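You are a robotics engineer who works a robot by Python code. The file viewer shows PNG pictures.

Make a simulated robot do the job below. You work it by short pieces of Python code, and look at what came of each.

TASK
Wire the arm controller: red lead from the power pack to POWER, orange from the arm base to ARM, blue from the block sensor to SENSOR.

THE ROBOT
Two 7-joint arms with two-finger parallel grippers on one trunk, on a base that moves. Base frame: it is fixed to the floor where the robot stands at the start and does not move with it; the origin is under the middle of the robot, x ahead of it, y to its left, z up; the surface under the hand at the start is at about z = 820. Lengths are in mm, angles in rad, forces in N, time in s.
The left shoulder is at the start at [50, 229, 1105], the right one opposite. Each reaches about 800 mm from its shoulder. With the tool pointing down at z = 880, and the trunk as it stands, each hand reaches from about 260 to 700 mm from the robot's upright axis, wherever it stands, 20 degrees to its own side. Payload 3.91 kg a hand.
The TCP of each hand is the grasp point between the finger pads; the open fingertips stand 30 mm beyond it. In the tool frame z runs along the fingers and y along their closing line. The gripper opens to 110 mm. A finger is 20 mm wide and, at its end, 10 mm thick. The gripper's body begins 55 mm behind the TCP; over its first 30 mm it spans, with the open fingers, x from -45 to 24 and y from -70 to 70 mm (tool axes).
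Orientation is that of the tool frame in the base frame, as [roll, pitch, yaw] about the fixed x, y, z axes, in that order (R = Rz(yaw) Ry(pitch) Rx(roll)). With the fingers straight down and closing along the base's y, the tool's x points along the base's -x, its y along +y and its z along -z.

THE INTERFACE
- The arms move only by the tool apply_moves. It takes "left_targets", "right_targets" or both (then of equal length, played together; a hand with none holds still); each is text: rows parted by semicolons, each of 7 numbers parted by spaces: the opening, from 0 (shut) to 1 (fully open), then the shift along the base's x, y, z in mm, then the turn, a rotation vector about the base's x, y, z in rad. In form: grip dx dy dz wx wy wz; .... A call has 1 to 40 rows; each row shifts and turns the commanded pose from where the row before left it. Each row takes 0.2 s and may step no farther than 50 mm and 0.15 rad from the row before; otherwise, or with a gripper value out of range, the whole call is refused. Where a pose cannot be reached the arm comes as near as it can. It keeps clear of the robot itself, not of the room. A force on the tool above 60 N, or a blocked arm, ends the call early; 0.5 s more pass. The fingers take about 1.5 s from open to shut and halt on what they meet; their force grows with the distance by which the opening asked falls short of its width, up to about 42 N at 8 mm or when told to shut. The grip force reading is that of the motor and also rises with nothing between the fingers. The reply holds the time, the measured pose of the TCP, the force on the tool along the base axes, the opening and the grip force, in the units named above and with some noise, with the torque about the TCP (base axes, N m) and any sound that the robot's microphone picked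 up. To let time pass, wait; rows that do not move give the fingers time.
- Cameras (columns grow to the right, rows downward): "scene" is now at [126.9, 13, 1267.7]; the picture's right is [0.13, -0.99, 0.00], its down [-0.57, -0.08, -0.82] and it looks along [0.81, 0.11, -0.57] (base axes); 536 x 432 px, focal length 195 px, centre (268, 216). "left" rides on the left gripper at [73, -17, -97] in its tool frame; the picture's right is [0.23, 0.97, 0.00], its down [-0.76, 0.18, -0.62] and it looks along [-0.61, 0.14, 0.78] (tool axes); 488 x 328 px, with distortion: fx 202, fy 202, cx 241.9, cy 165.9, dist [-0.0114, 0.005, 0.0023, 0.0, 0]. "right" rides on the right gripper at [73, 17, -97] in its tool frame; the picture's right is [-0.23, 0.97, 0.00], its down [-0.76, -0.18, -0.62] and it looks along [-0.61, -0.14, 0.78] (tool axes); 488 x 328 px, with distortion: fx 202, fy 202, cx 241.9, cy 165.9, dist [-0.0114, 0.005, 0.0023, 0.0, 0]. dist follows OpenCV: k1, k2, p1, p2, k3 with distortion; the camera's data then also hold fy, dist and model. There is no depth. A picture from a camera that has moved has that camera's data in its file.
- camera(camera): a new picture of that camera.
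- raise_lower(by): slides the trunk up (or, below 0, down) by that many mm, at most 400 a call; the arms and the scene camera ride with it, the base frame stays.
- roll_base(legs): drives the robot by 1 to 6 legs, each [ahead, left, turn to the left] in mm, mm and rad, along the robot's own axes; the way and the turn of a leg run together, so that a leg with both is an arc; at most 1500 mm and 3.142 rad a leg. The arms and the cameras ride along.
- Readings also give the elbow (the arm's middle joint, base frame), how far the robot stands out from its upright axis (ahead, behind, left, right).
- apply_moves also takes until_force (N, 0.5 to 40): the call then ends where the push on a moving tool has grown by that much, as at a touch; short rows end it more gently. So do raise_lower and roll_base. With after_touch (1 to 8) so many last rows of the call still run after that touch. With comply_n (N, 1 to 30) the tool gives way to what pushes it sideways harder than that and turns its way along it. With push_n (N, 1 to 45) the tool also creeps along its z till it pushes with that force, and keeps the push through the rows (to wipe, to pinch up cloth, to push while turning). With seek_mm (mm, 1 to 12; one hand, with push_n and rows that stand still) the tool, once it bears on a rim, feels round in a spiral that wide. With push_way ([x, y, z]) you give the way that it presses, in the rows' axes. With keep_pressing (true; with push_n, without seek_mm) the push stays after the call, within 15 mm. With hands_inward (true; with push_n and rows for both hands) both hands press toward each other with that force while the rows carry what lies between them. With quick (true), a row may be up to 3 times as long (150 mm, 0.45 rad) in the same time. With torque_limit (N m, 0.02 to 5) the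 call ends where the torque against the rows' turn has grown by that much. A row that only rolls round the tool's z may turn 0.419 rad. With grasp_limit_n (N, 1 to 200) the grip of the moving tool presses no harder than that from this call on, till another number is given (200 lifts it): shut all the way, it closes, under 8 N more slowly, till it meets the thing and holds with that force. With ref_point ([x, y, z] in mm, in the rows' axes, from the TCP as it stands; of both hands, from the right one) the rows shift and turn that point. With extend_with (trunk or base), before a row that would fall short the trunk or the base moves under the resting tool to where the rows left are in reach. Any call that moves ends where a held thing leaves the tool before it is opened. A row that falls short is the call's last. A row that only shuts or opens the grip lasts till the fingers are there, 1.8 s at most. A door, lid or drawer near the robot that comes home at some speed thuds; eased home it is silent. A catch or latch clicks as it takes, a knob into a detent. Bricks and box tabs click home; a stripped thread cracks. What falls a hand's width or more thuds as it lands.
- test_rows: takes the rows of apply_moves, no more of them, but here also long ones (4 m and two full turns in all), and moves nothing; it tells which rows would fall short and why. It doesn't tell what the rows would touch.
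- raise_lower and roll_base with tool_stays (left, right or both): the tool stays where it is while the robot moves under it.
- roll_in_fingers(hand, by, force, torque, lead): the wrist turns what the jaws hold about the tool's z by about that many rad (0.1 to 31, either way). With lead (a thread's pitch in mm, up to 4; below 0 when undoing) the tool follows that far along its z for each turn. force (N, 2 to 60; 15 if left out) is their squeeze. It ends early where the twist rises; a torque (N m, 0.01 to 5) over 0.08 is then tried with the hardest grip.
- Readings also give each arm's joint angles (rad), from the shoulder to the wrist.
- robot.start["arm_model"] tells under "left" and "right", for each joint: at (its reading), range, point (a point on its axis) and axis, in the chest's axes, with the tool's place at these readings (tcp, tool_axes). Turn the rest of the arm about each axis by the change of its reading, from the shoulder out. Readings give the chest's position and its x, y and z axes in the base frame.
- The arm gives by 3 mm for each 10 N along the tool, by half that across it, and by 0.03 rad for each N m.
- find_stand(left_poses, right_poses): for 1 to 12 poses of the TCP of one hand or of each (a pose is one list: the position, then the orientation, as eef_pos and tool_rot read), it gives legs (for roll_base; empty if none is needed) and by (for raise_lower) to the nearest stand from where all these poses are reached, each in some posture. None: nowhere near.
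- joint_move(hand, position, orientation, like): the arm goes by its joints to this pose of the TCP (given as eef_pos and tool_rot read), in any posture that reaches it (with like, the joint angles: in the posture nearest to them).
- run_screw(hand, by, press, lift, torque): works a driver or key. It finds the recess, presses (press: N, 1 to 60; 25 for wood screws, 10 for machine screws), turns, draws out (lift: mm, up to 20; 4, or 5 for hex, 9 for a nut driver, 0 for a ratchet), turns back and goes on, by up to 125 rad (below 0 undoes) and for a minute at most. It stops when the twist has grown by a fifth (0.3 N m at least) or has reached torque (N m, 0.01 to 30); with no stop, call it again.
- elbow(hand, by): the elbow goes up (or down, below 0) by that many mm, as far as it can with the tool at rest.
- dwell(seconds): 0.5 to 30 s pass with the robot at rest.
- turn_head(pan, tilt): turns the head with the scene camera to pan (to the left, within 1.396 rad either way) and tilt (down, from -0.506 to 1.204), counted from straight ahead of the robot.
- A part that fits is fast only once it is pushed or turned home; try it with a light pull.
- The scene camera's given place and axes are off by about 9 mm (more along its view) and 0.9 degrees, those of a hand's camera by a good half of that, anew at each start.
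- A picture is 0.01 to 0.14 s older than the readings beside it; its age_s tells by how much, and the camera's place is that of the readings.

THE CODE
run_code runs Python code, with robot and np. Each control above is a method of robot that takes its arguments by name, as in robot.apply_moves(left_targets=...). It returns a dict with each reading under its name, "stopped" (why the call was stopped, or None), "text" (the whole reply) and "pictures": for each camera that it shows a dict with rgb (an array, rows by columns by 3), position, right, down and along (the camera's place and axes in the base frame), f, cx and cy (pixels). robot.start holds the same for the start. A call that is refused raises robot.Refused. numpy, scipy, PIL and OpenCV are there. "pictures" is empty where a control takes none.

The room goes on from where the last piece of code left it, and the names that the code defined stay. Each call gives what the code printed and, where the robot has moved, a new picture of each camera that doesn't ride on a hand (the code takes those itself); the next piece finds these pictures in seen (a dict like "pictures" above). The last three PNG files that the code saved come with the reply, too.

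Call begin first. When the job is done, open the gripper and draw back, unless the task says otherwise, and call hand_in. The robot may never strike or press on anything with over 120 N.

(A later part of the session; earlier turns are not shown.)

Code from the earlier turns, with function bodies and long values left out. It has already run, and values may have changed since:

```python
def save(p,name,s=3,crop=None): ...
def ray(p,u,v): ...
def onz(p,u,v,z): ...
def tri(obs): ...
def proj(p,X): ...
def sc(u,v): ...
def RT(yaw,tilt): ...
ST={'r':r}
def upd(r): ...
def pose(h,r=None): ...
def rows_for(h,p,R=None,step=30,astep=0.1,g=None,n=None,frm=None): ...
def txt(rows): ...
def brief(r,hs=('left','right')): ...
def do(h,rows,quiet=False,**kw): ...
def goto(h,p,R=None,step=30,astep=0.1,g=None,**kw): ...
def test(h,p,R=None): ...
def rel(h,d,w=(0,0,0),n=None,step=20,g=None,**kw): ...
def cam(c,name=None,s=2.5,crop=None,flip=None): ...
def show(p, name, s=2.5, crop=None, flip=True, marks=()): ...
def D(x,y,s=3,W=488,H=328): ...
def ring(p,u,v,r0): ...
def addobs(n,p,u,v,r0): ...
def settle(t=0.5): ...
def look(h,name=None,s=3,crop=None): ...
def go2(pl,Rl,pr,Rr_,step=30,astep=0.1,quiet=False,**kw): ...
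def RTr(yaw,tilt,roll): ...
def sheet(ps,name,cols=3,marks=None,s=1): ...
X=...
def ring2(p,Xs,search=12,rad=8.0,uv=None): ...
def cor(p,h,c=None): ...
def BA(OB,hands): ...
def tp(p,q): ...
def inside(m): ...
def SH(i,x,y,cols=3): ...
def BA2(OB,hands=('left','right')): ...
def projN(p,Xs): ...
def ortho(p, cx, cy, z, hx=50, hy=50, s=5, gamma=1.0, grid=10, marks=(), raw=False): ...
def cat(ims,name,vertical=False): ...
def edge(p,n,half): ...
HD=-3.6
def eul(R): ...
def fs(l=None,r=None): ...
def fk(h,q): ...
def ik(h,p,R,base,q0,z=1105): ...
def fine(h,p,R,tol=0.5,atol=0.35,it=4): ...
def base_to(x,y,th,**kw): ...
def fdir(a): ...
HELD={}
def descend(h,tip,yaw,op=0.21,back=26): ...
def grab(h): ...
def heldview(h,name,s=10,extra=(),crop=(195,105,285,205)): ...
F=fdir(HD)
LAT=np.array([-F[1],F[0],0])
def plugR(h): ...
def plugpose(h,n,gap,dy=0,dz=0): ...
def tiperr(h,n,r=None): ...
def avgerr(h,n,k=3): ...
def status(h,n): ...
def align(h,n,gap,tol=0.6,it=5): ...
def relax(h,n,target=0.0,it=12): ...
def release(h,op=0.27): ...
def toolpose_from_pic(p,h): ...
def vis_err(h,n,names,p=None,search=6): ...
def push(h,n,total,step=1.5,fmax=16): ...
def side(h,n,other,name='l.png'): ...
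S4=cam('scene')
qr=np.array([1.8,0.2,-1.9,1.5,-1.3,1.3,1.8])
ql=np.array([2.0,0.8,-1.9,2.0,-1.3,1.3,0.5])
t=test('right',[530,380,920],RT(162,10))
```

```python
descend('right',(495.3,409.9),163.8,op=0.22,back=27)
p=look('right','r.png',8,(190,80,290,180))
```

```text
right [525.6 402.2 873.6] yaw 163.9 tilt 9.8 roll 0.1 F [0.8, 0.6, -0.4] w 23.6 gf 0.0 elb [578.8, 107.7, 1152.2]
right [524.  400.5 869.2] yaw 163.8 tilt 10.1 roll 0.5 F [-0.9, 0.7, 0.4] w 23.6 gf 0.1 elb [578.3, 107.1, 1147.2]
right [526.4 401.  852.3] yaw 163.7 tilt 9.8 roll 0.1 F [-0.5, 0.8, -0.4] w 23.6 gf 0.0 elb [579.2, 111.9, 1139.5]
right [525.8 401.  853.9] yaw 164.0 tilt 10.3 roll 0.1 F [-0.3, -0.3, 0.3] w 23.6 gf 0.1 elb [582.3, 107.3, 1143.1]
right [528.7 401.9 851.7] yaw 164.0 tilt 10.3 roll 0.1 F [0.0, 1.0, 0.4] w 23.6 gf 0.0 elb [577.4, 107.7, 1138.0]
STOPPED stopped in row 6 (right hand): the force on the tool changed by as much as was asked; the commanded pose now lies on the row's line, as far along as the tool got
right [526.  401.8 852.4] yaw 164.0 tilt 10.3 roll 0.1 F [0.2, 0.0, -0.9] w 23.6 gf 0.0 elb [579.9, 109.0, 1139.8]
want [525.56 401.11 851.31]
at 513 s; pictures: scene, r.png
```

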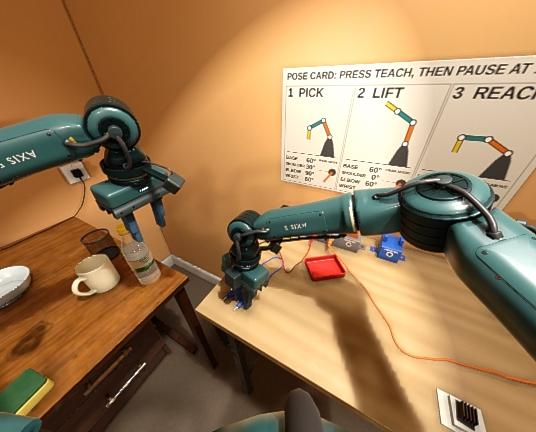

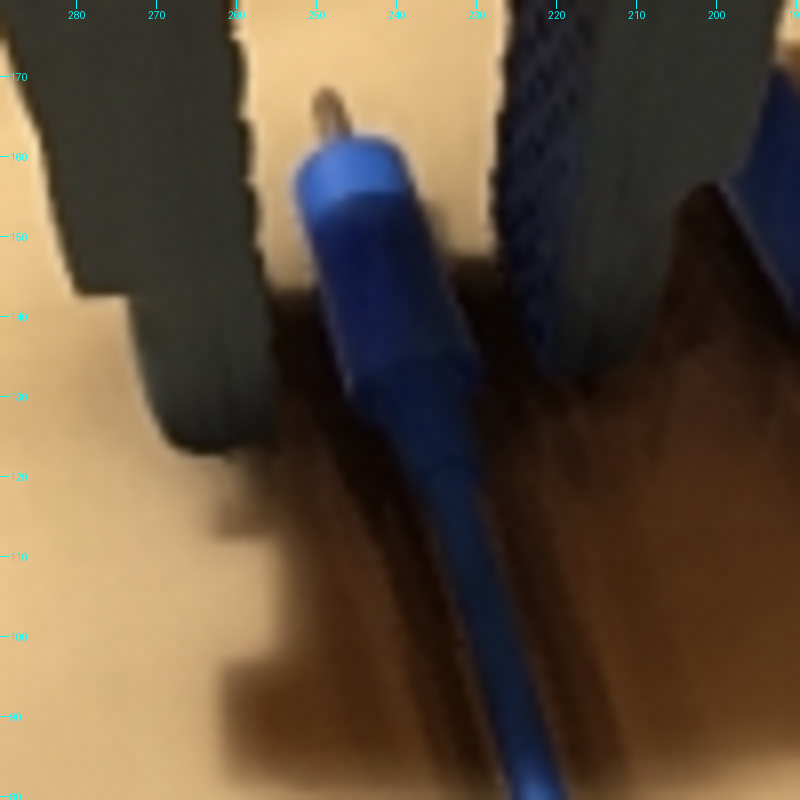

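```python
grab('right')
rel('right',[0,0,12],step=6)
p=heldview('right','a.png')
goto('right',[470,370,868],RT(168,10),step=8,until_force=4)
goto('right',[470,300,880],RT(185,10),step=8,astep=0.05,until_force=4)
S5=cam('scene'); show(S5,'s.png',6,(190,220,390,370),flip=False)
```

```text
right [526.1 401.7 852.5] yaw 164.0 tilt 10.3 roll 0.1 F [0.2, 0.0, -0.5] w 10.6 gf 42.2 elb [579.9, 109.0, 1139.8]
tip in tool [-26.59   0.    32.05] axis [-0.98  0.    0.18]
right [526.3 402.1 861.6] yaw 164.0 tilt 10.3 roll 0.1 F [-0.8, 0.4, -0.1] w 10.6 gf 42.0 elb [579.3, 108.3, 1145.1]
right [469.2 366.2 869.4] yaw 168.2 tilt 10.0 roll -0.1 F [-0.3, 0.2, 0.0] w 10.6 gf 41.9 elb [585.6, 94.9, 1166.9]
right [471.6 299.  879.4] yaw -175.0 tilt 10.0 roll -0.1 F [0.3, 0.0, -0.1] w 10.6 gf 41.7 elb [600.7, 36.4, 1177.2]
at 522 s; pictures: scene, a.png, s.png
```

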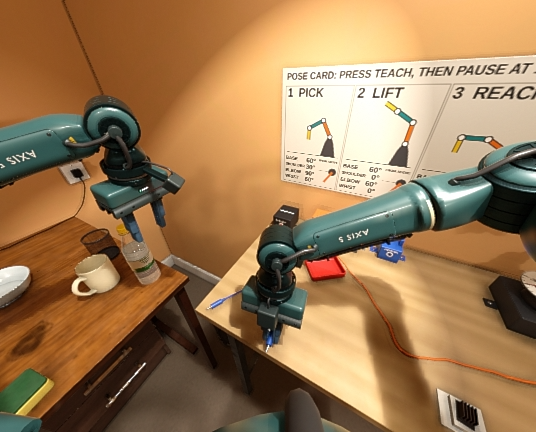

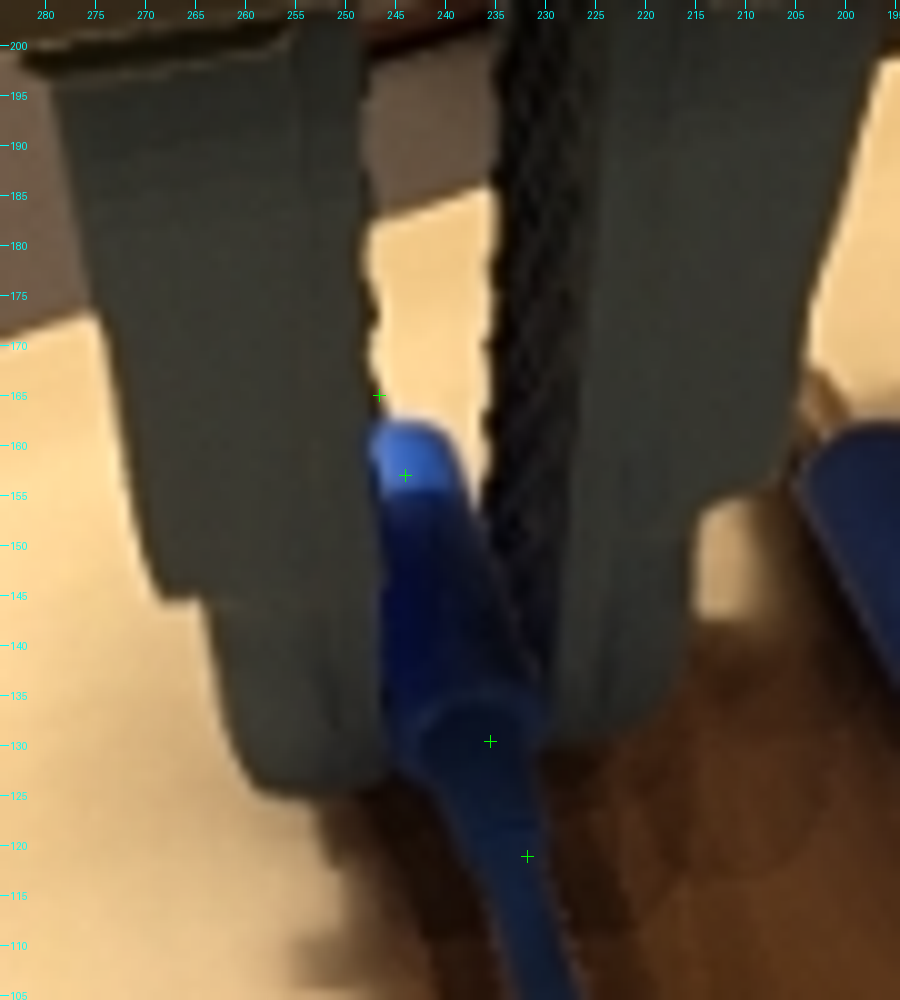

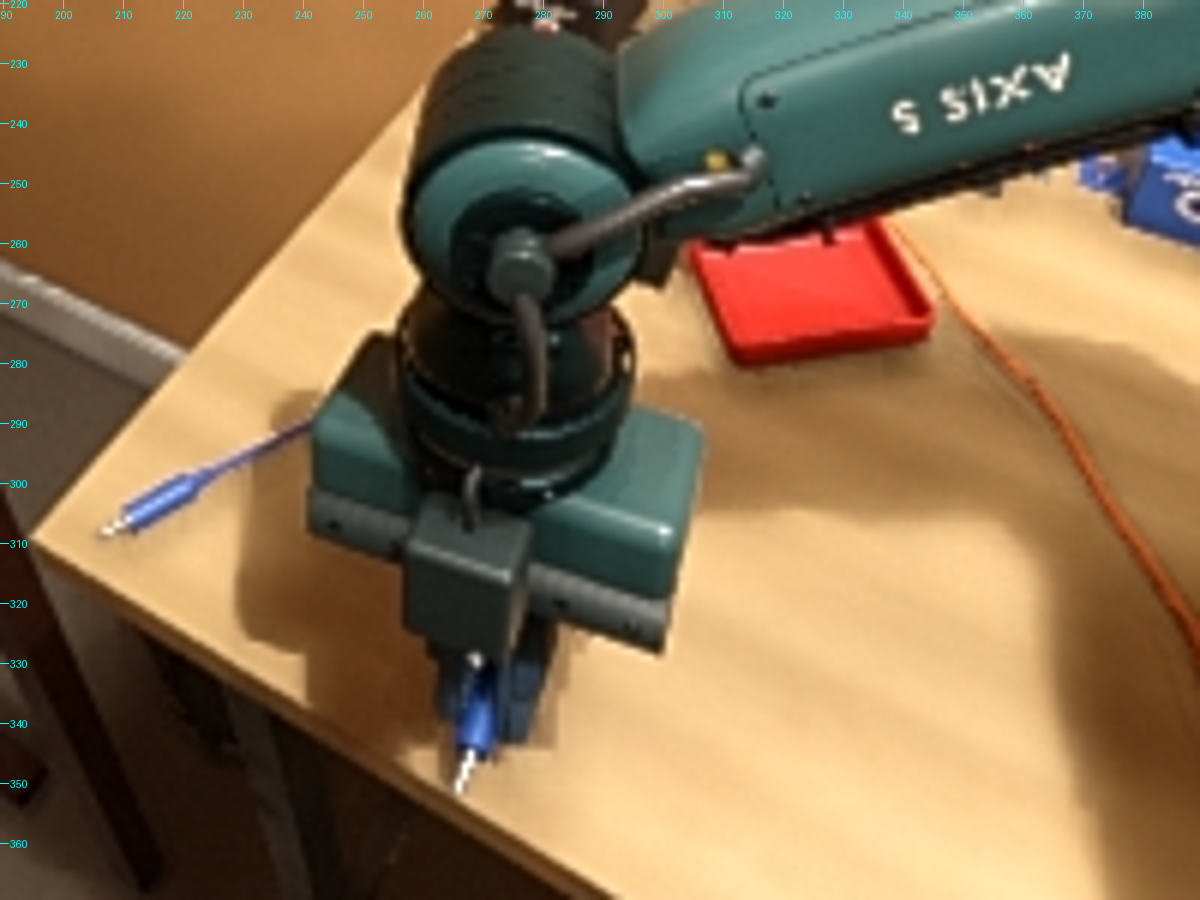

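```python
HELD['right']['ax']=np.array([-np.cos(np.radians(10.2)),0,np.sin(np.radians(10.2))])
HELD['right']['tip']=np.array([-25.4,1.2,30.6])+4.4*HELD['right']['ax']
goto('right',[495,255,890],RT(-165,10),step=6,astep=0.04,until_force=4)
S5=cam('scene'); show(S5,'s0.png',6,(190,220,390,370),flip=False)
print(onz(S5,207,309,825.7))
```

```text
right [494.2 257.2 890. ] yaw -165.3 tilt 9.9 roll 0.3 F [-0.8, 0.2, 0.4] w 10.6 gf 42.1 elb [603.6, -3.6, 1183.1]
[478.24 461.42 825.7 ]
at 525 s; pictures: scene, s0.png
```

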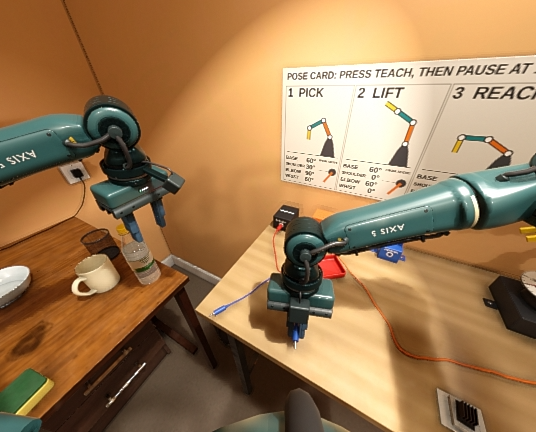

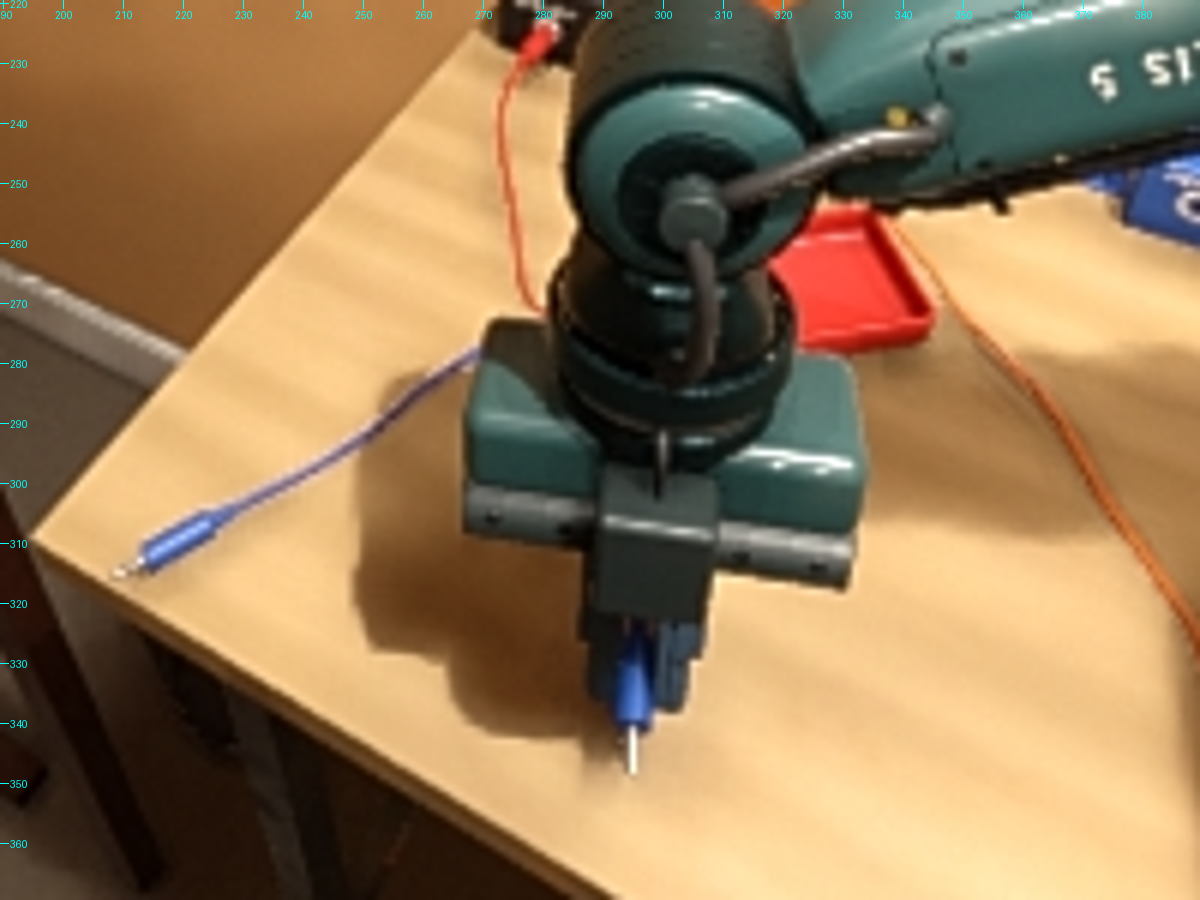

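```python
ims=[]
for p_,y_ in [([530,215,905],-155),([560,170,920],-140),([575,135,930],-128)]:
    r=goto('right',p_,RT(y_,10),step=6,astep=0.04,until_force=3)
    S5=cam('scene'); ims.append(ortho(S5,560,350,825,120,140,2,grid=40))
    a,XX,YY=ortho(S5,500,410,825,70,70,2,raw=True); a=a.astype(int); m=(a[...,2]>a[...,0]+40)&(a[...,2]>120)
    print('blue min x',XX[m].min() if m.any() else None,'max y',YY[m].max() if m.any() else None)
    if r['stopped'] or not m.any() or XX[m].min()<462: break
cat(ims,'o.png')
```

```text
right [530.2 215.  904.8] yaw -155.1 tilt 10.3 roll -0.1 F [0.3, -0.5, 0.5] w 10.6 gf 41.9 elb [612.1, -54.2, 1185.8]
blue min x 461.75 max y 418.25
at 532 s; pictures: scene, o.png
```

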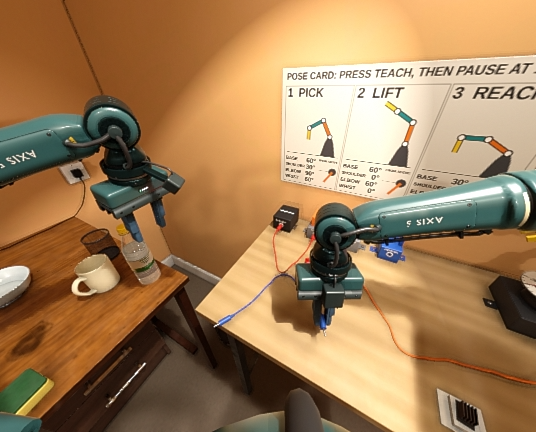

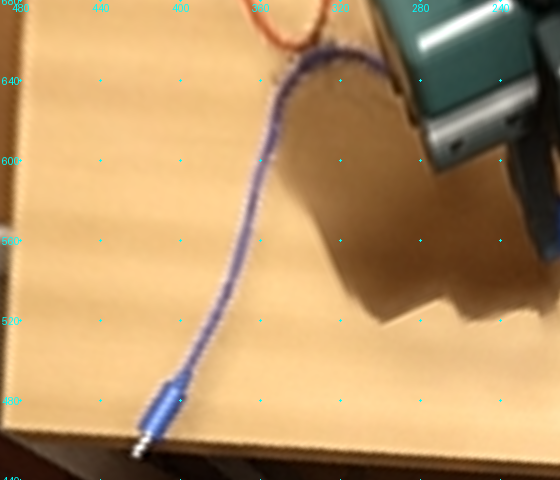

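```python
goto('left',[490,470,1020],RT(140,10),g=0.55)
t=test('left',[490,405,900],RT(150,10))
if 'every row' in t['text']:
    goto('left',[490,420,950],RT(150,10),step=20)
    goto('left',[488,405,895],RT(150,10),step=10,until_force=5)
    p=look('left','l.png')
    cat([ortho(cor(p,'left'),480,415,825.7,45,50,8)],'o.png')
```

```text
left [ 490.1  468.3 1020. ] yaw 140.2 tilt 9.9 roll -0.2 F [-0.7, -0.4, -0.7] w 59.9 gf 0.1 elb [306.1, 663.0, 1188.6]
every row is in reach
left [491.  419.8 946.5] yaw 149.6 tilt 10.0 roll 0.0 F [-0.8, 0.3, -0.2] w 59.9 gf 0.0 elb [341.7, 644.8, 1163.1]
left [486.5 404.6 897.6] yaw 150.1 tilt 10.1 roll -0.0 F [0.2, -0.3, -0.2] w 59.9 gf 0.0 elb [356.0, 640.0, 1141.9]
at 539 s; pictures: scene, l.png, o.png
```

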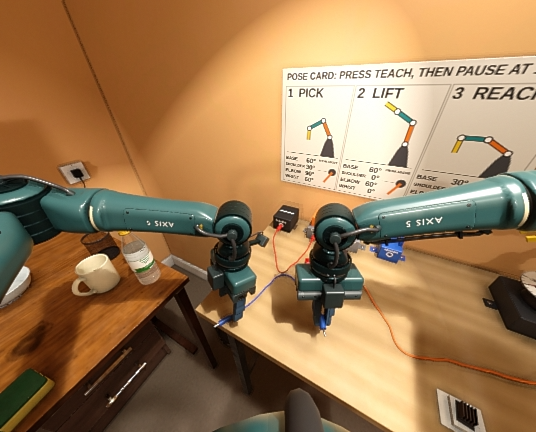

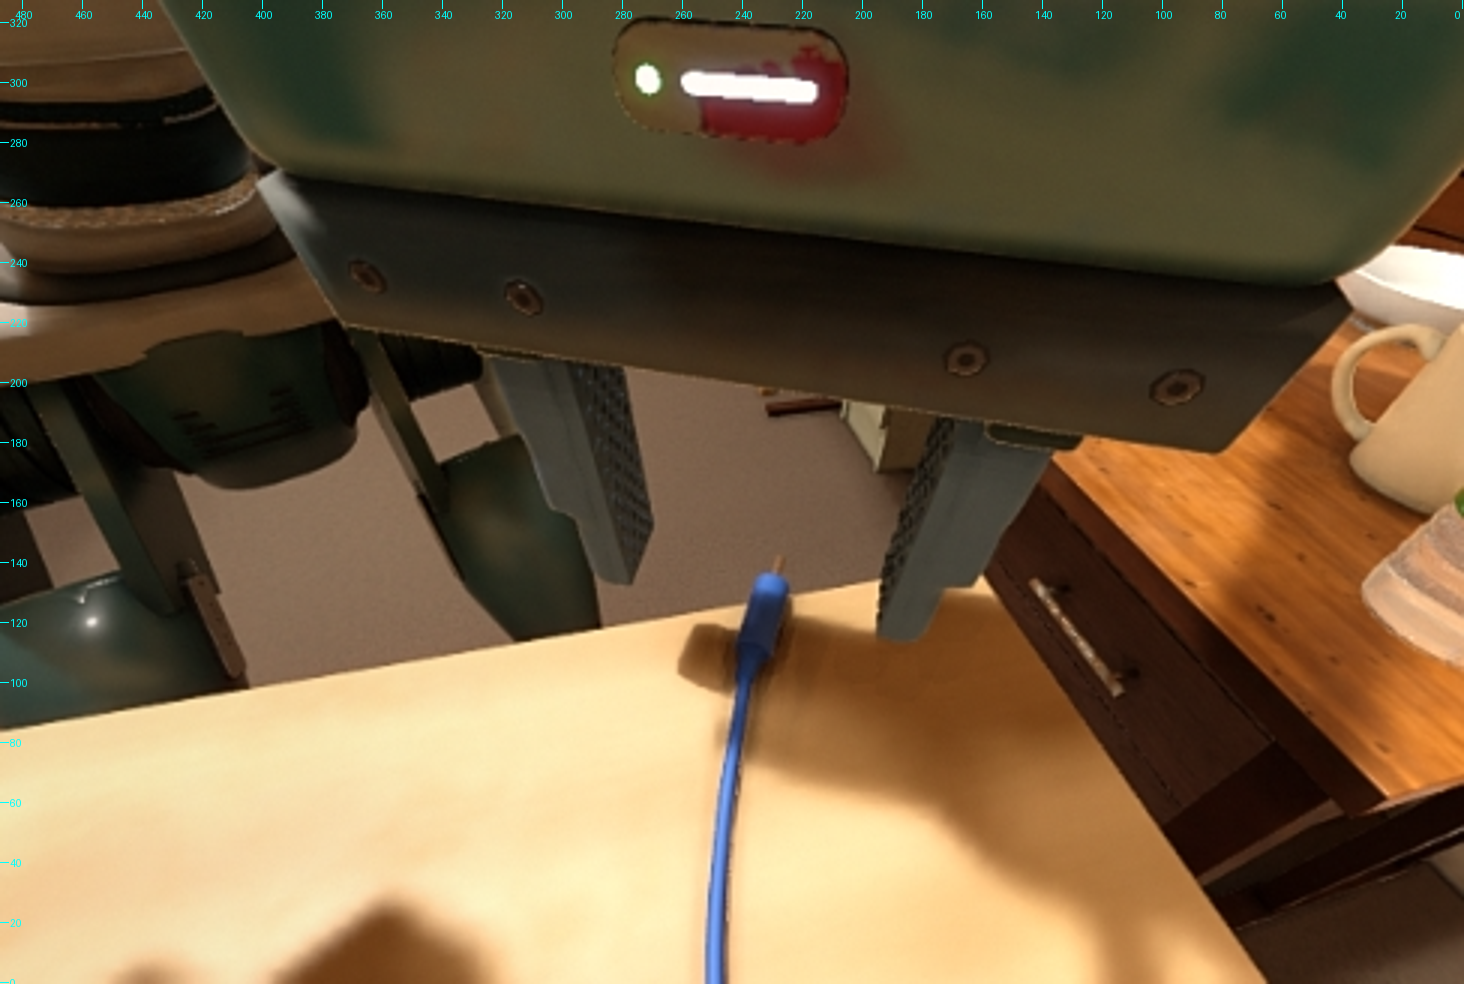

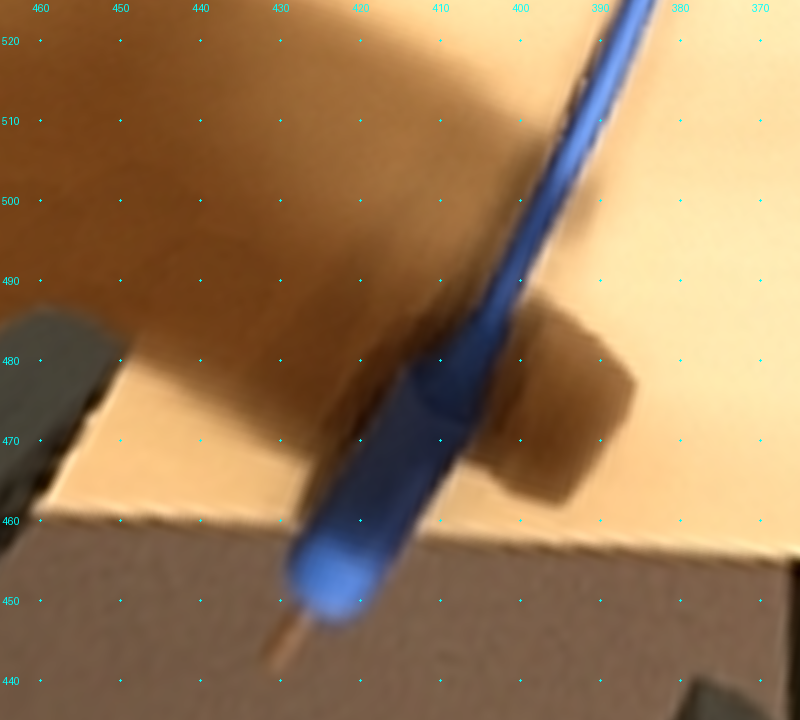

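```python
descend('left',(444.4,429.2),148.6,op=0.25,back=26.5)
p=look('left','l.png',8,(190,80,290,180))
```

```text
left [471.1 414.3 872. ] yaw 148.6 tilt 9.9 roll 0.1 F [0.5, 0.3, 0.1] w 27.2 gf 0.0 elb [347.2, 648.4, 1127.3]
left [470.6 413.6 869.6] yaw 148.6 tilt 9.9 roll 0.1 F [-0.1, 0.1, -0.4] w 27.2 gf 0.1 elb [347.4, 646.8, 1126.0]
left [470.7 411.5 855.5] yaw 148.7 tilt 9.9 roll 0.1 F [0.2, 0.3, -0.4] w 27.2 gf 0.1 elb [351.2, 646.3, 1120.9]
left [470.6 412.6 854.4] yaw 148.6 tilt 9.7 roll 0.0 F [-0.9, 0.3, -0.8] w 27.2 gf 0.0 elb [350.7, 644.1, 1119.1]
left [470.8 413.7 850.7] yaw 148.6 tilt 9.7 roll 0.0 F [-0.7, -0.1, -0.2] w 27.2 gf 0.0 elb [349.4, 643.3, 1118.9]
STOPPED stopped in row 5 (left hand): the force on the tool changed by as much as was asked; the commanded pose now lies on the row's line, as far along as the tool got
left [470.8 413.7 850.7] yaw 148.6 tilt 9.7 roll 0.0 F [-0.6, -0.5, -0.2] w 27.2 gf 0.2 elb [349.4, 643.3, 1118.9]
want [470.87 413.04 851.31]
at 551 s; pictures: scene, l.png
```

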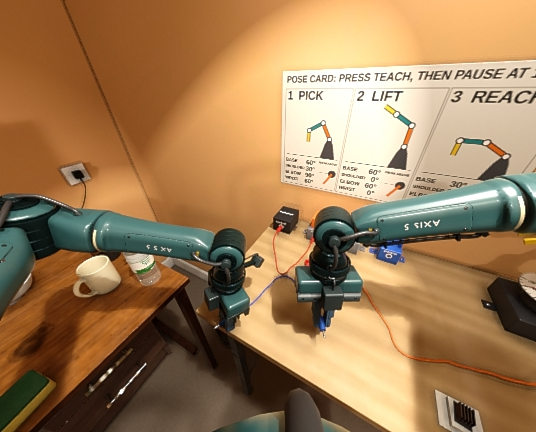

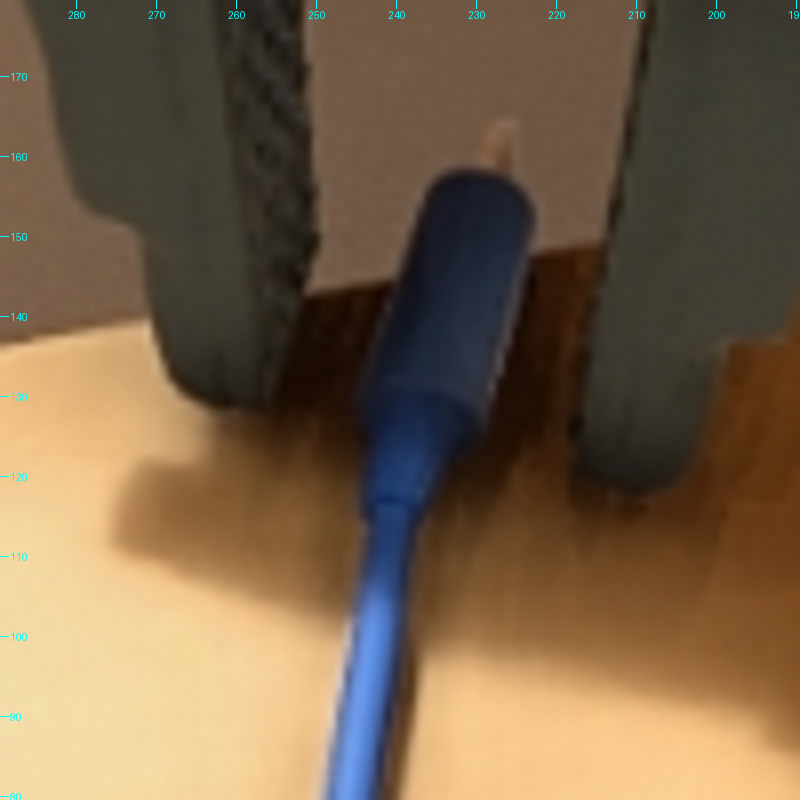

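```python
grab('left')
HELD['left']['tip']=HELD['left']['tip']+3.6*HELD['left']['ax']; HELD['left']['tip'][1]=1.0
rel('left',[0,0,25],step=8)
p=heldview('left','a.png')
go2([480,425,915],RT(135,10),[505,175,915],RT(-140,10),step=8,astep=0.04)
S5=cam('scene'); show(S5,'s.png',6,(200,200,400,350),flip=False)
```

```text
left [470.9 413.8 850.7] yaw 148.6 tilt 9.7 roll 0.0 F [-0.1, 0.1, 0.1] w 10.3 gf 41.5 elb [349.4, 643.3, 1118.9]
tip in tool [-25.97   0.    29.82] axis [-0.99  0.    0.17]
left [470.8 413.6 877.2] yaw 148.6 tilt 9.7 roll 0.0 F [-0.1, -0.1, -0.3] w 10.3 gf 42.4 elb [346.4, 650.3, 1126.4]
left [481.1 424.5 912.7] yaw 135.1 tilt 10.0 roll -0.1 F [0.0, 0.7, 0.6] w 10.3 gf 41.9 elb [341.9, 649.5, 1147.0]
right [505.2 175.8 913.5] yaw -140.3 tilt 10.0 roll -0.1 F [0.1, 0.1, -0.5] w 10.6 gf 42.2 elb [598.4, -85.8, 1188.8]
at 557 s; pictures: scene, a.png, s.png
```

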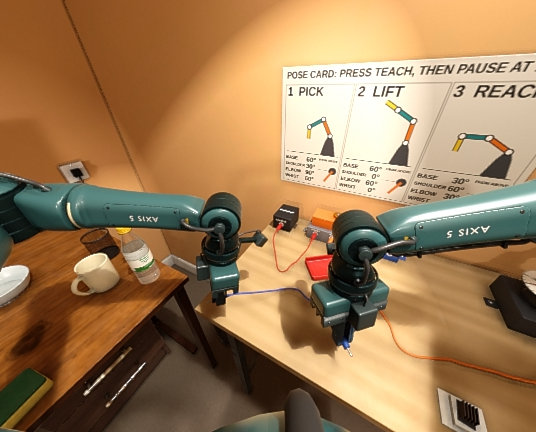

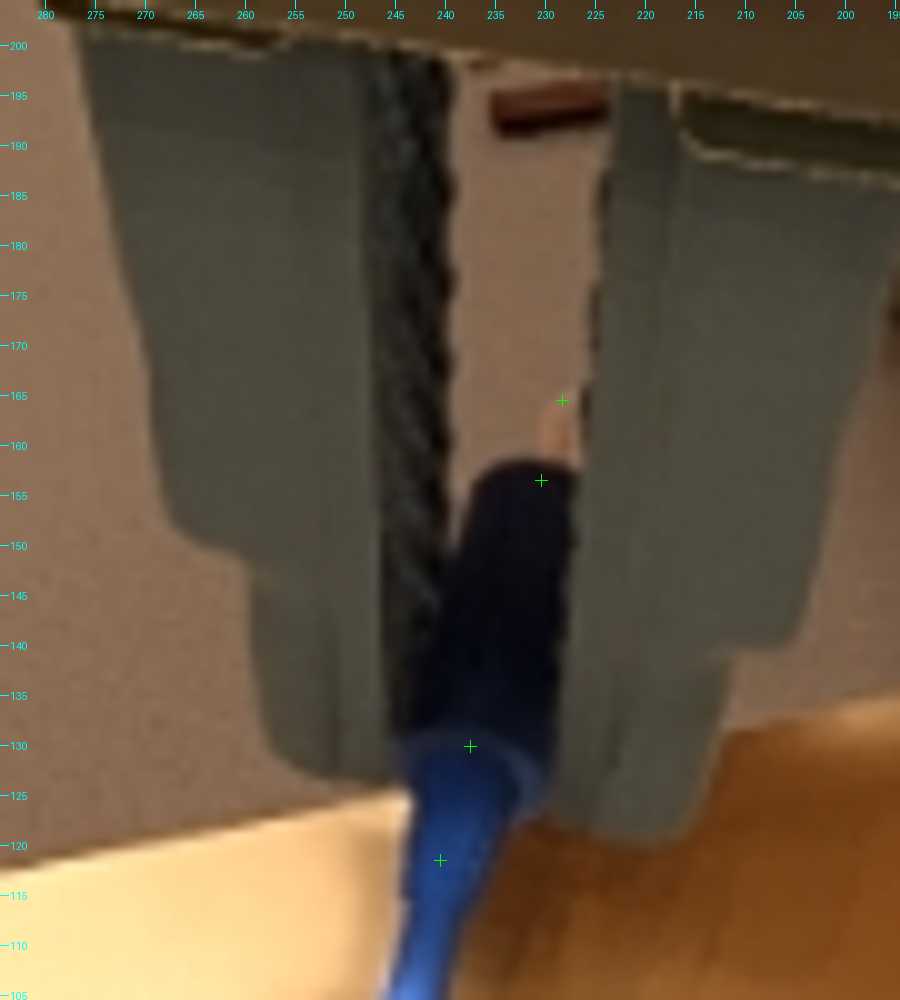

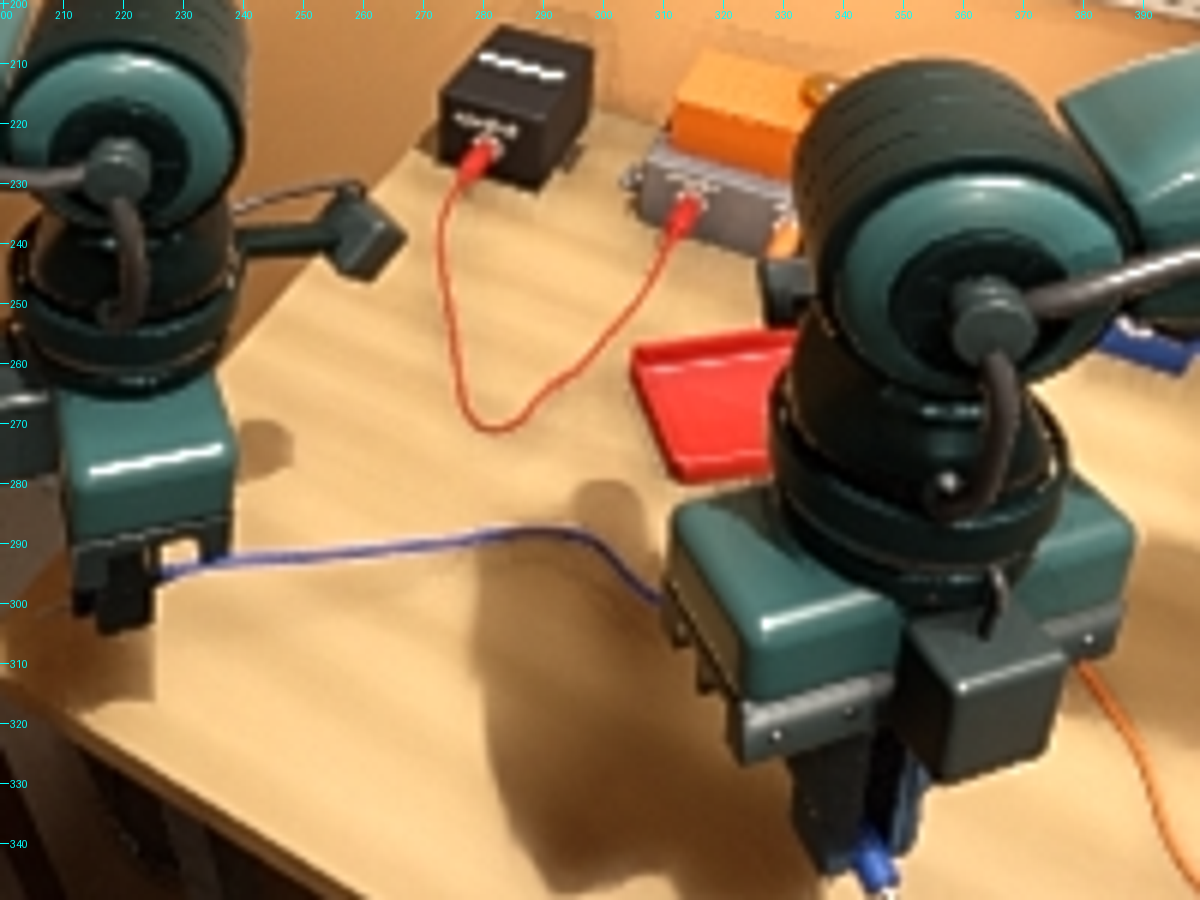

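```python
go2([500,425,1000],RT(125,10),[530,165,1000],RT(-130,10),step=15,astep=0.06)
go2([530,420,1000],RT(90,10),[540,140,1000],RT(-90,10),step=15,astep=0.06)
go2([540,400,1000],RT(52,10),[550,150,1000],RT(-48,10),step=15,astep=0.06)
go2([550,370,1000],RT(15,10),[580,165,1000],RT(10,10),step=15,astep=0.06)
```

```text
left [ 498.7  424.8 1001.1] yaw 124.8 tilt 10.3 roll 0.0 F [-0.3, -0.2, 0.2] w 10.3 gf 41.3 elb [344.9, 642.2, 1184.6]
right [528.7 165.2 999.9] yaw -129.9 tilt 10.0 roll 0.4 F [-0.4, 0.8, -0.7] w 10.6 gf 41.9 elb [583.8, -103.4, 1223.2]
left [ 530.6  419.8 1000.7] yaw 90.3 tilt 10.1 roll 0.2 F [0.9, -0.1, 0.0] w 10.3 gf 41.9 elb [357.4, 632.0, 1177.1]
right [ 541.   140.1 1003.2] yaw -90.1 tilt 10.0 roll -0.3 F [-0.1, 0.5, -0.3] w 10.6 gf 41.6 elb [584.0, -124.4, 1208.7]
left [539.8 400.9 999. ] yaw 51.8 tilt 10.0 roll 0.0 F [-1.4, -0.3, -0.1] w 10.3 gf 42.1 elb [360.2, 629.4, 1171.9]
right [ 551.3  150.3 1000.6] yaw -47.8 tilt 10.3 roll 0.2 F [-0.1, 0.2, -0.1] w 10.6 gf 42.4 elb [590.0, -119.9, 1200.5]
left [ 549.8  370.1 1001.2] yaw 15.0 tilt 9.8 roll 0.1 F [0.5, -0.1, 0.3] w 10.3 gf 42.1 elb [372.7, 621.0, 1168.0]
right [577.6 166.4 999.6] yaw 10.0 tilt 10.0 roll -0.3 F [0.5, 0.3, -1.0] w 10.6 gf 41.8 elb [589.9, -135.9, 1181.1]
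at 568 s; pictures: scene
```

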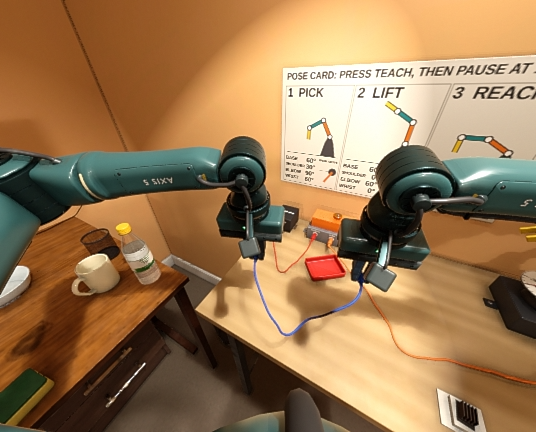

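```python
bx,by,bt=ST['r']['robot x, y, heading']
base_to(bx,by,0.0)
base_to(205,100,0.0)
pr,R=plugpose('right','sens',60,0,90)
go2([715,280,975],RT(HD,10),pr,R,step=15,astep=0.05)
pr,R=plugpose('right','sens',12,0.5,0)
go2([735,278,945],RT(HD,10),pr,R,step=8,astep=0.05)
p=look('right','r.png')
e,dl,p=vis_err('right','sens',['SENSOR'],p=p)
p=heldview('right','a.png',extra=[X['sens']+dl])
```

```text
base [183.5, 169.9, -0.015] [446.0, 295.0, 424.0, 478.0]
left [ 595.2  237.1 1001. ] yaw -4.2 tilt 10.1 roll 0.2 F [-1.0, 0.6, 0.2] w 10.3 gf 42.3 elb [509.3, 536.3, 1164.9]
right [ 554.7   35.6 1000.2] yaw -9.3 tilt 10.0 roll -0.3 F [0.4, -0.2, -0.3] w 10.6 gf 41.6 elb [464.9, -253.4, 1179.2]
base [204.2, 101.0, 0.002] [446.0, 295.0, 424.0, 479.0]
left [615.3 174.3 999.5] yaw -3.3 tilt 10.0 roll 0.3 F [-0.5, 0.2, 0.0] w 10.3 gf 42.3 elb [522.7, 470.3, 1171.5]
right [ 577.2  -25.5 1000.1] yaw -8.6 tilt 9.9 roll -0.3 F [-0.7, 0.5, -0.9] w 10.6 gf 42.0 elb [488.9, -318.5, 1182.8]
left [716.2 282.4 974.3] yaw -3.8 tilt 9.9 roll 0.2 F [0.7, 0.0, 0.9] w 10.3 gf 42.0 elb [498.3, 517.4, 1143.0]
right [727.2  76.2 965.4] yaw -3.6 tilt 10.0 roll -0.1 F [0.1, -0.3, -0.2] w 10.6 gf 42.0 elb [560.9, -189.9, 1153.2]
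left [733.5 276.  945.6] yaw -3.1 tilt 9.9 roll -0.3 F [0.0, -0.7, 0.2] w 10.3 gf 41.5 elb [506.1, 508.9, 1127.4]
right [778.4  75.5 872.1] yaw -3.6 tilt 10.0 roll 0.0 F [0.8, -0.6, 0.0] w 10.6 gf 42.3 elb [563.4, -160.1, 1100.5]
rings ['SENSOR'] shift [-0.25  0.38 -0.  ] res [-0.  0.] => tip err [-9.65  1.27 -1.61] by readings [-9.36  1.65 -1.15]
at 579 s; pictures: scene, r.png, a.png
```

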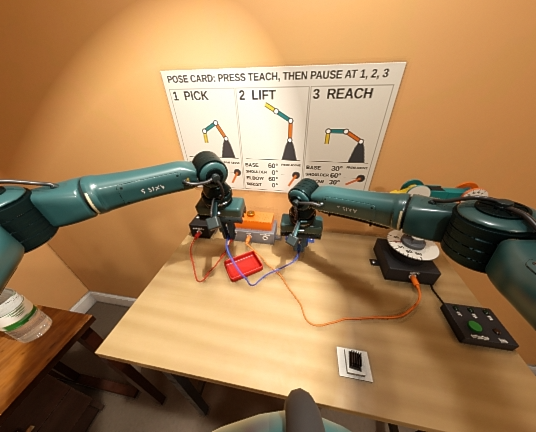

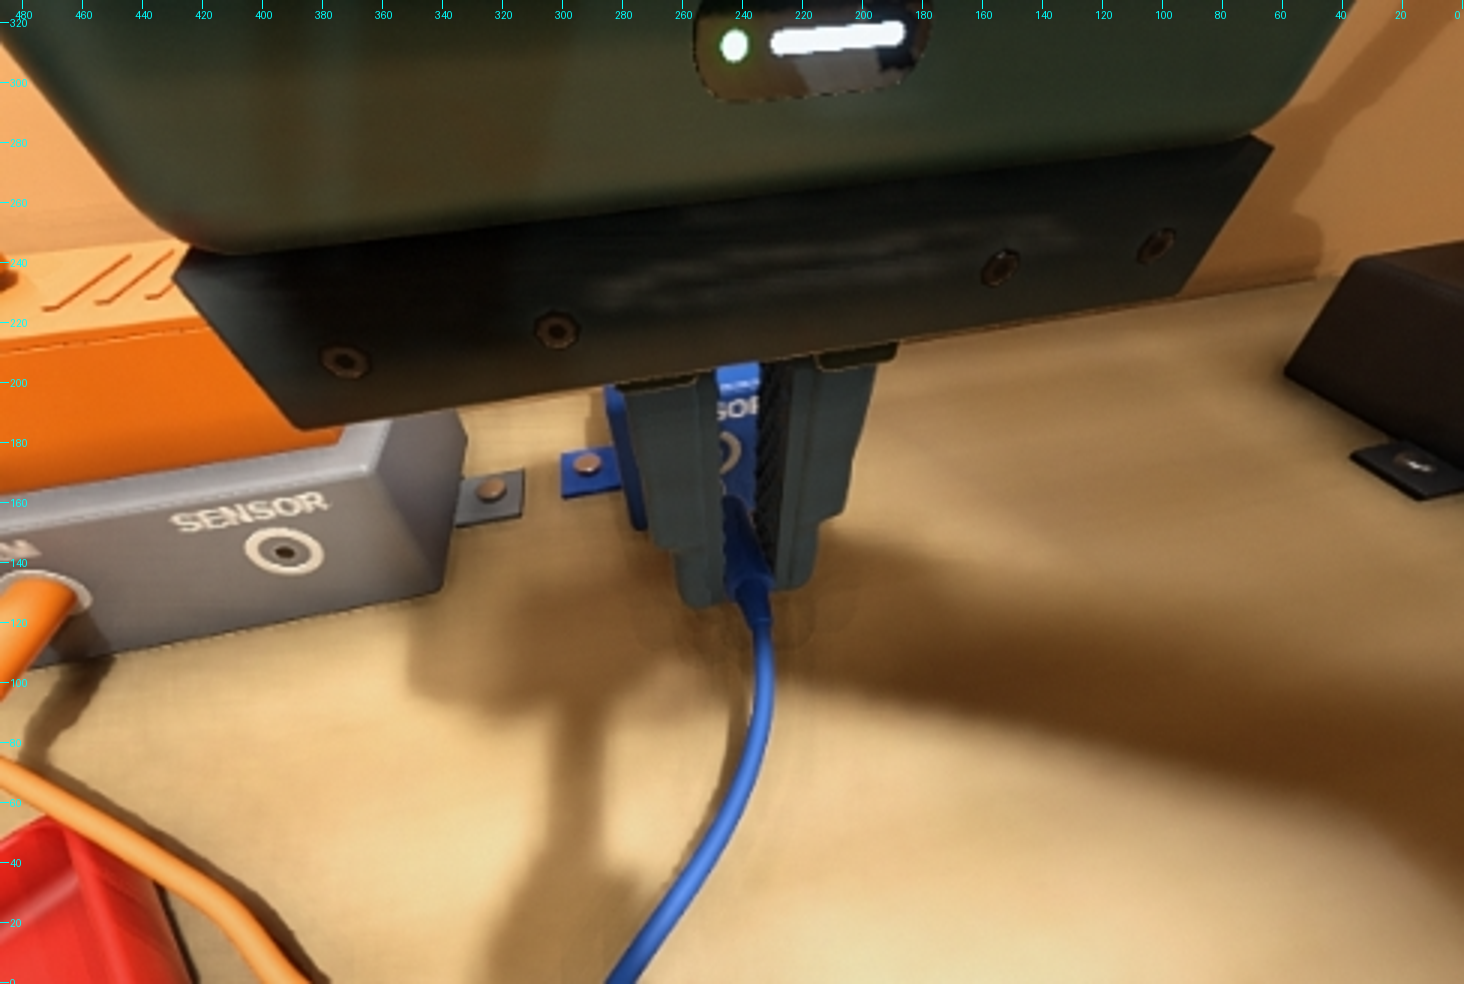

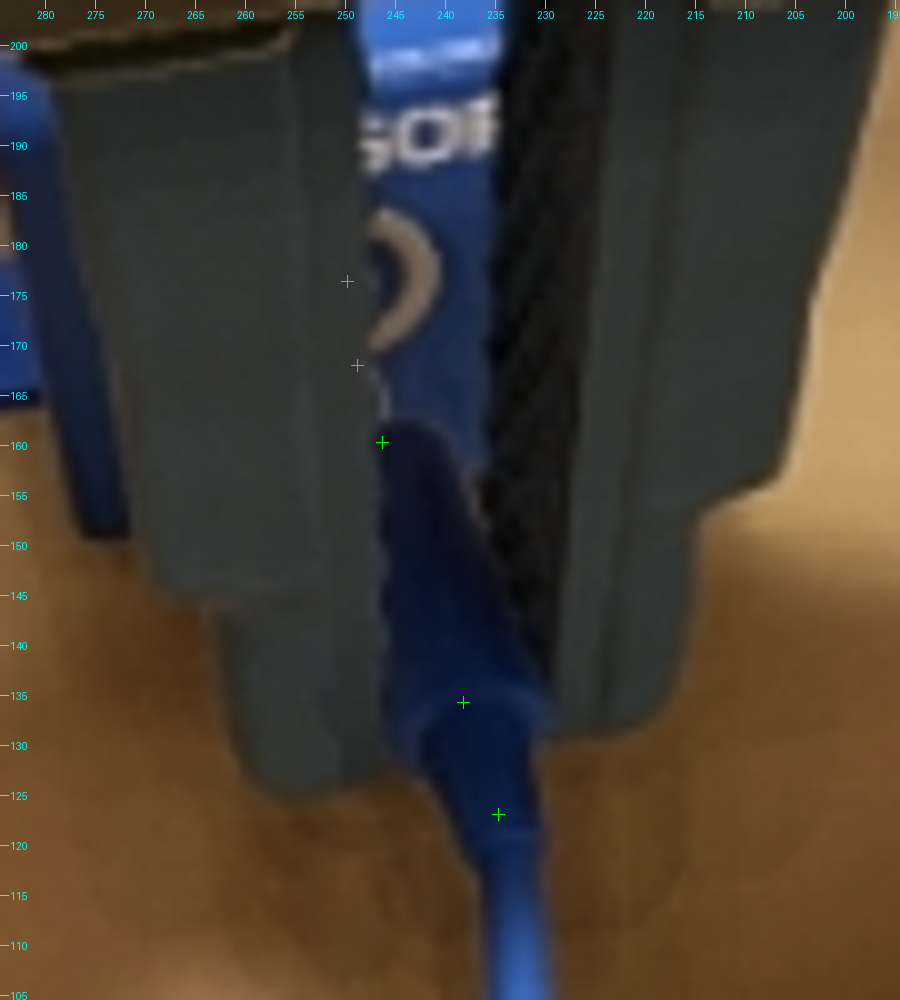

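```python
rel('right',F*4-LAT*1.3+[0,0,1.9],n=3,until_force=4)
for i in range(3):
    e,dl,p=vis_err('right','sens',['SENSOR']); er=tiperr('right','sens')
    d=np.clip([0.0-e[1],0.5*((0.6-e[2])+(-0.1-er[2]))],-1.5,1.5)
    if np.linalg.norm(d)<0.7: break
    rel('right',(LAT*d[0]+[0,0,d[1]])*0.8,n=2,until_force=3,quiet=True)
rel('right',F*12,n=12,until_force=3)
e,dl,p=vis_err('right','sens',['SENSOR']); status('right','sens')
p=heldview('right','a.png',extra=[X['sens']+dl])
```

```text
right [780.9  73.3 873.3] yaw -3.6 tilt 10.0 roll 0.0 F [0.7, -0.4, -0.5] w 10.6 gf 42.6 elb [566.8, -159.9, 1101.0]
rings ['SENSOR'] shift [-0.74  0.59 -0.03] res [-0.    0.01] => tip err [-6.3  -0.9   0.43] by readings [-6.64 -0.19  0.05]
rings ['SENSOR'] shift [-0.85  0.57 -0.04] res [-0.    0.01] => tip err [-6.2  -0.9   0.34] by readings [-6.64 -0.29  0.05]
rings ['SENSOR'] shift [ 0.41 -0.14  0.03] res [ 0. -0.] => tip err [-5.31  1.57  0.04] by readings [-7.14  1.38  0.85]
right [790.7  73.  874.2] yaw -3.6 tilt 10.1 roll 0.0 F [0.3, -0.6, -0.4] w 10.6 gf 41.7 elb [569.3, -153.6, 1103.5]
STOPPED stopped in row 12 (right hand): the force on the tool changed by as much as was asked; the commanded pose now lies on the row's line, as far along as the tool got
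rings ['SENSOR'] shift [0.18 0.35 0.03] res [-0. -0.] => tip err [3.61 0.11 0.32] by readings [ 3.13 -0.01  0.71]
tip (along,lat,up) [3.12 0.09 0.71] force [-0.57 -2.14  0.7 ] tq [-0.09, -0.01, -0.08] w 10.6
at 588 s; pictures: scene, a.png
```

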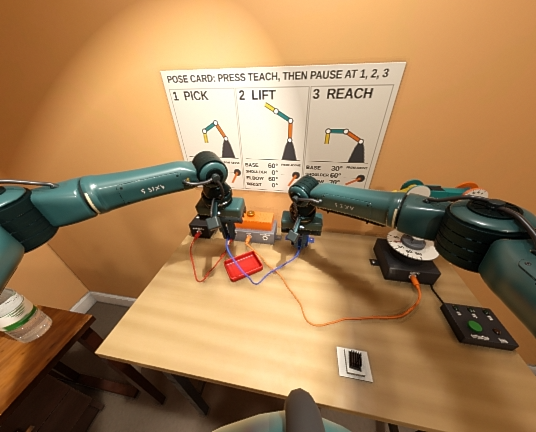

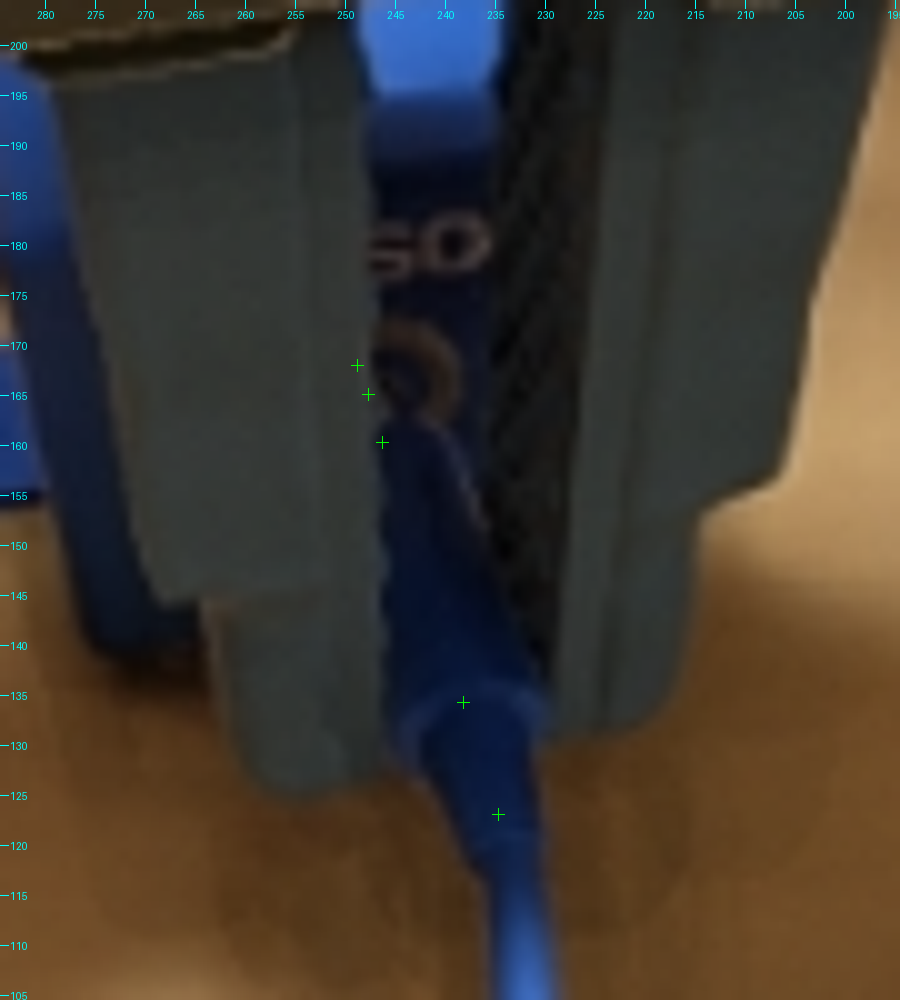

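```python
push('right','sens',27,1.5,16)
e,dl,p=vis_err('right','sens',['SENSOR'])
```

```text
0 [ 3.19 -0.04  0.84] [-3.02  0.21  0.5 ] [0.0, 0.03, -0.03] []
1 [3.72 0.14 0.47] [-4.63 -2.8  -0.6 ] [-0.08, 0.09, -0.07] []
2 [ 6.   -0.15  0.54] [-2.56 -0.76  1.3 ] [-0.05, 0.01, -0.04] []
3 [6.28 0.9  0.47] [-6.18 -2.09  0.1 ] [0.0, 0.17, -0.04] []
4 [6.66 0.93 0.44] [-6.57 -2.22  0.  ] [-0.02, 0.19, -0.03] []
5 [ 7.32 -0.8   0.27] [-7.85 -1.    0.7 ] [-0.07, 0.2, -0.06] []
6 [ 7.72 -0.87  0.27] [-9.68 -2.21  0.5 ] [-0.03, 0.2, -0.06] []
7 [ 9.25 -0.61 -0.9 ] [-11.03  -3.     0.5 ] [-0.08, 0.25, -0.07] []
8 [12.85 -0.39 -0.76] [-8.47 -2.34  1.3 ] [-0.06, 0.17, -0.05] ['heard: snap']
9 [13.36 -2.19 -0.2 ] [-11.71  -1.84   3.1 ] [0.0, 0.24, -0.07] []
10 [13.33 -2.05 -0.13] [-11.55  -1.23   0.  ] [-0.06, 0.26, -0.05] []
11 [13.45 -2.07 -0.14] [-18.14  -3.15   0.6 ] [-0.09, 0.28, -0.13] []
rings ['SENSOR'] shift [-0.74  0.05 -0.05] res [0.   0.01] => tip err [13.4   0.25 -0.13] by readings [13.45 -2.07 -0.14]
at 601 s; pictures: scene
```

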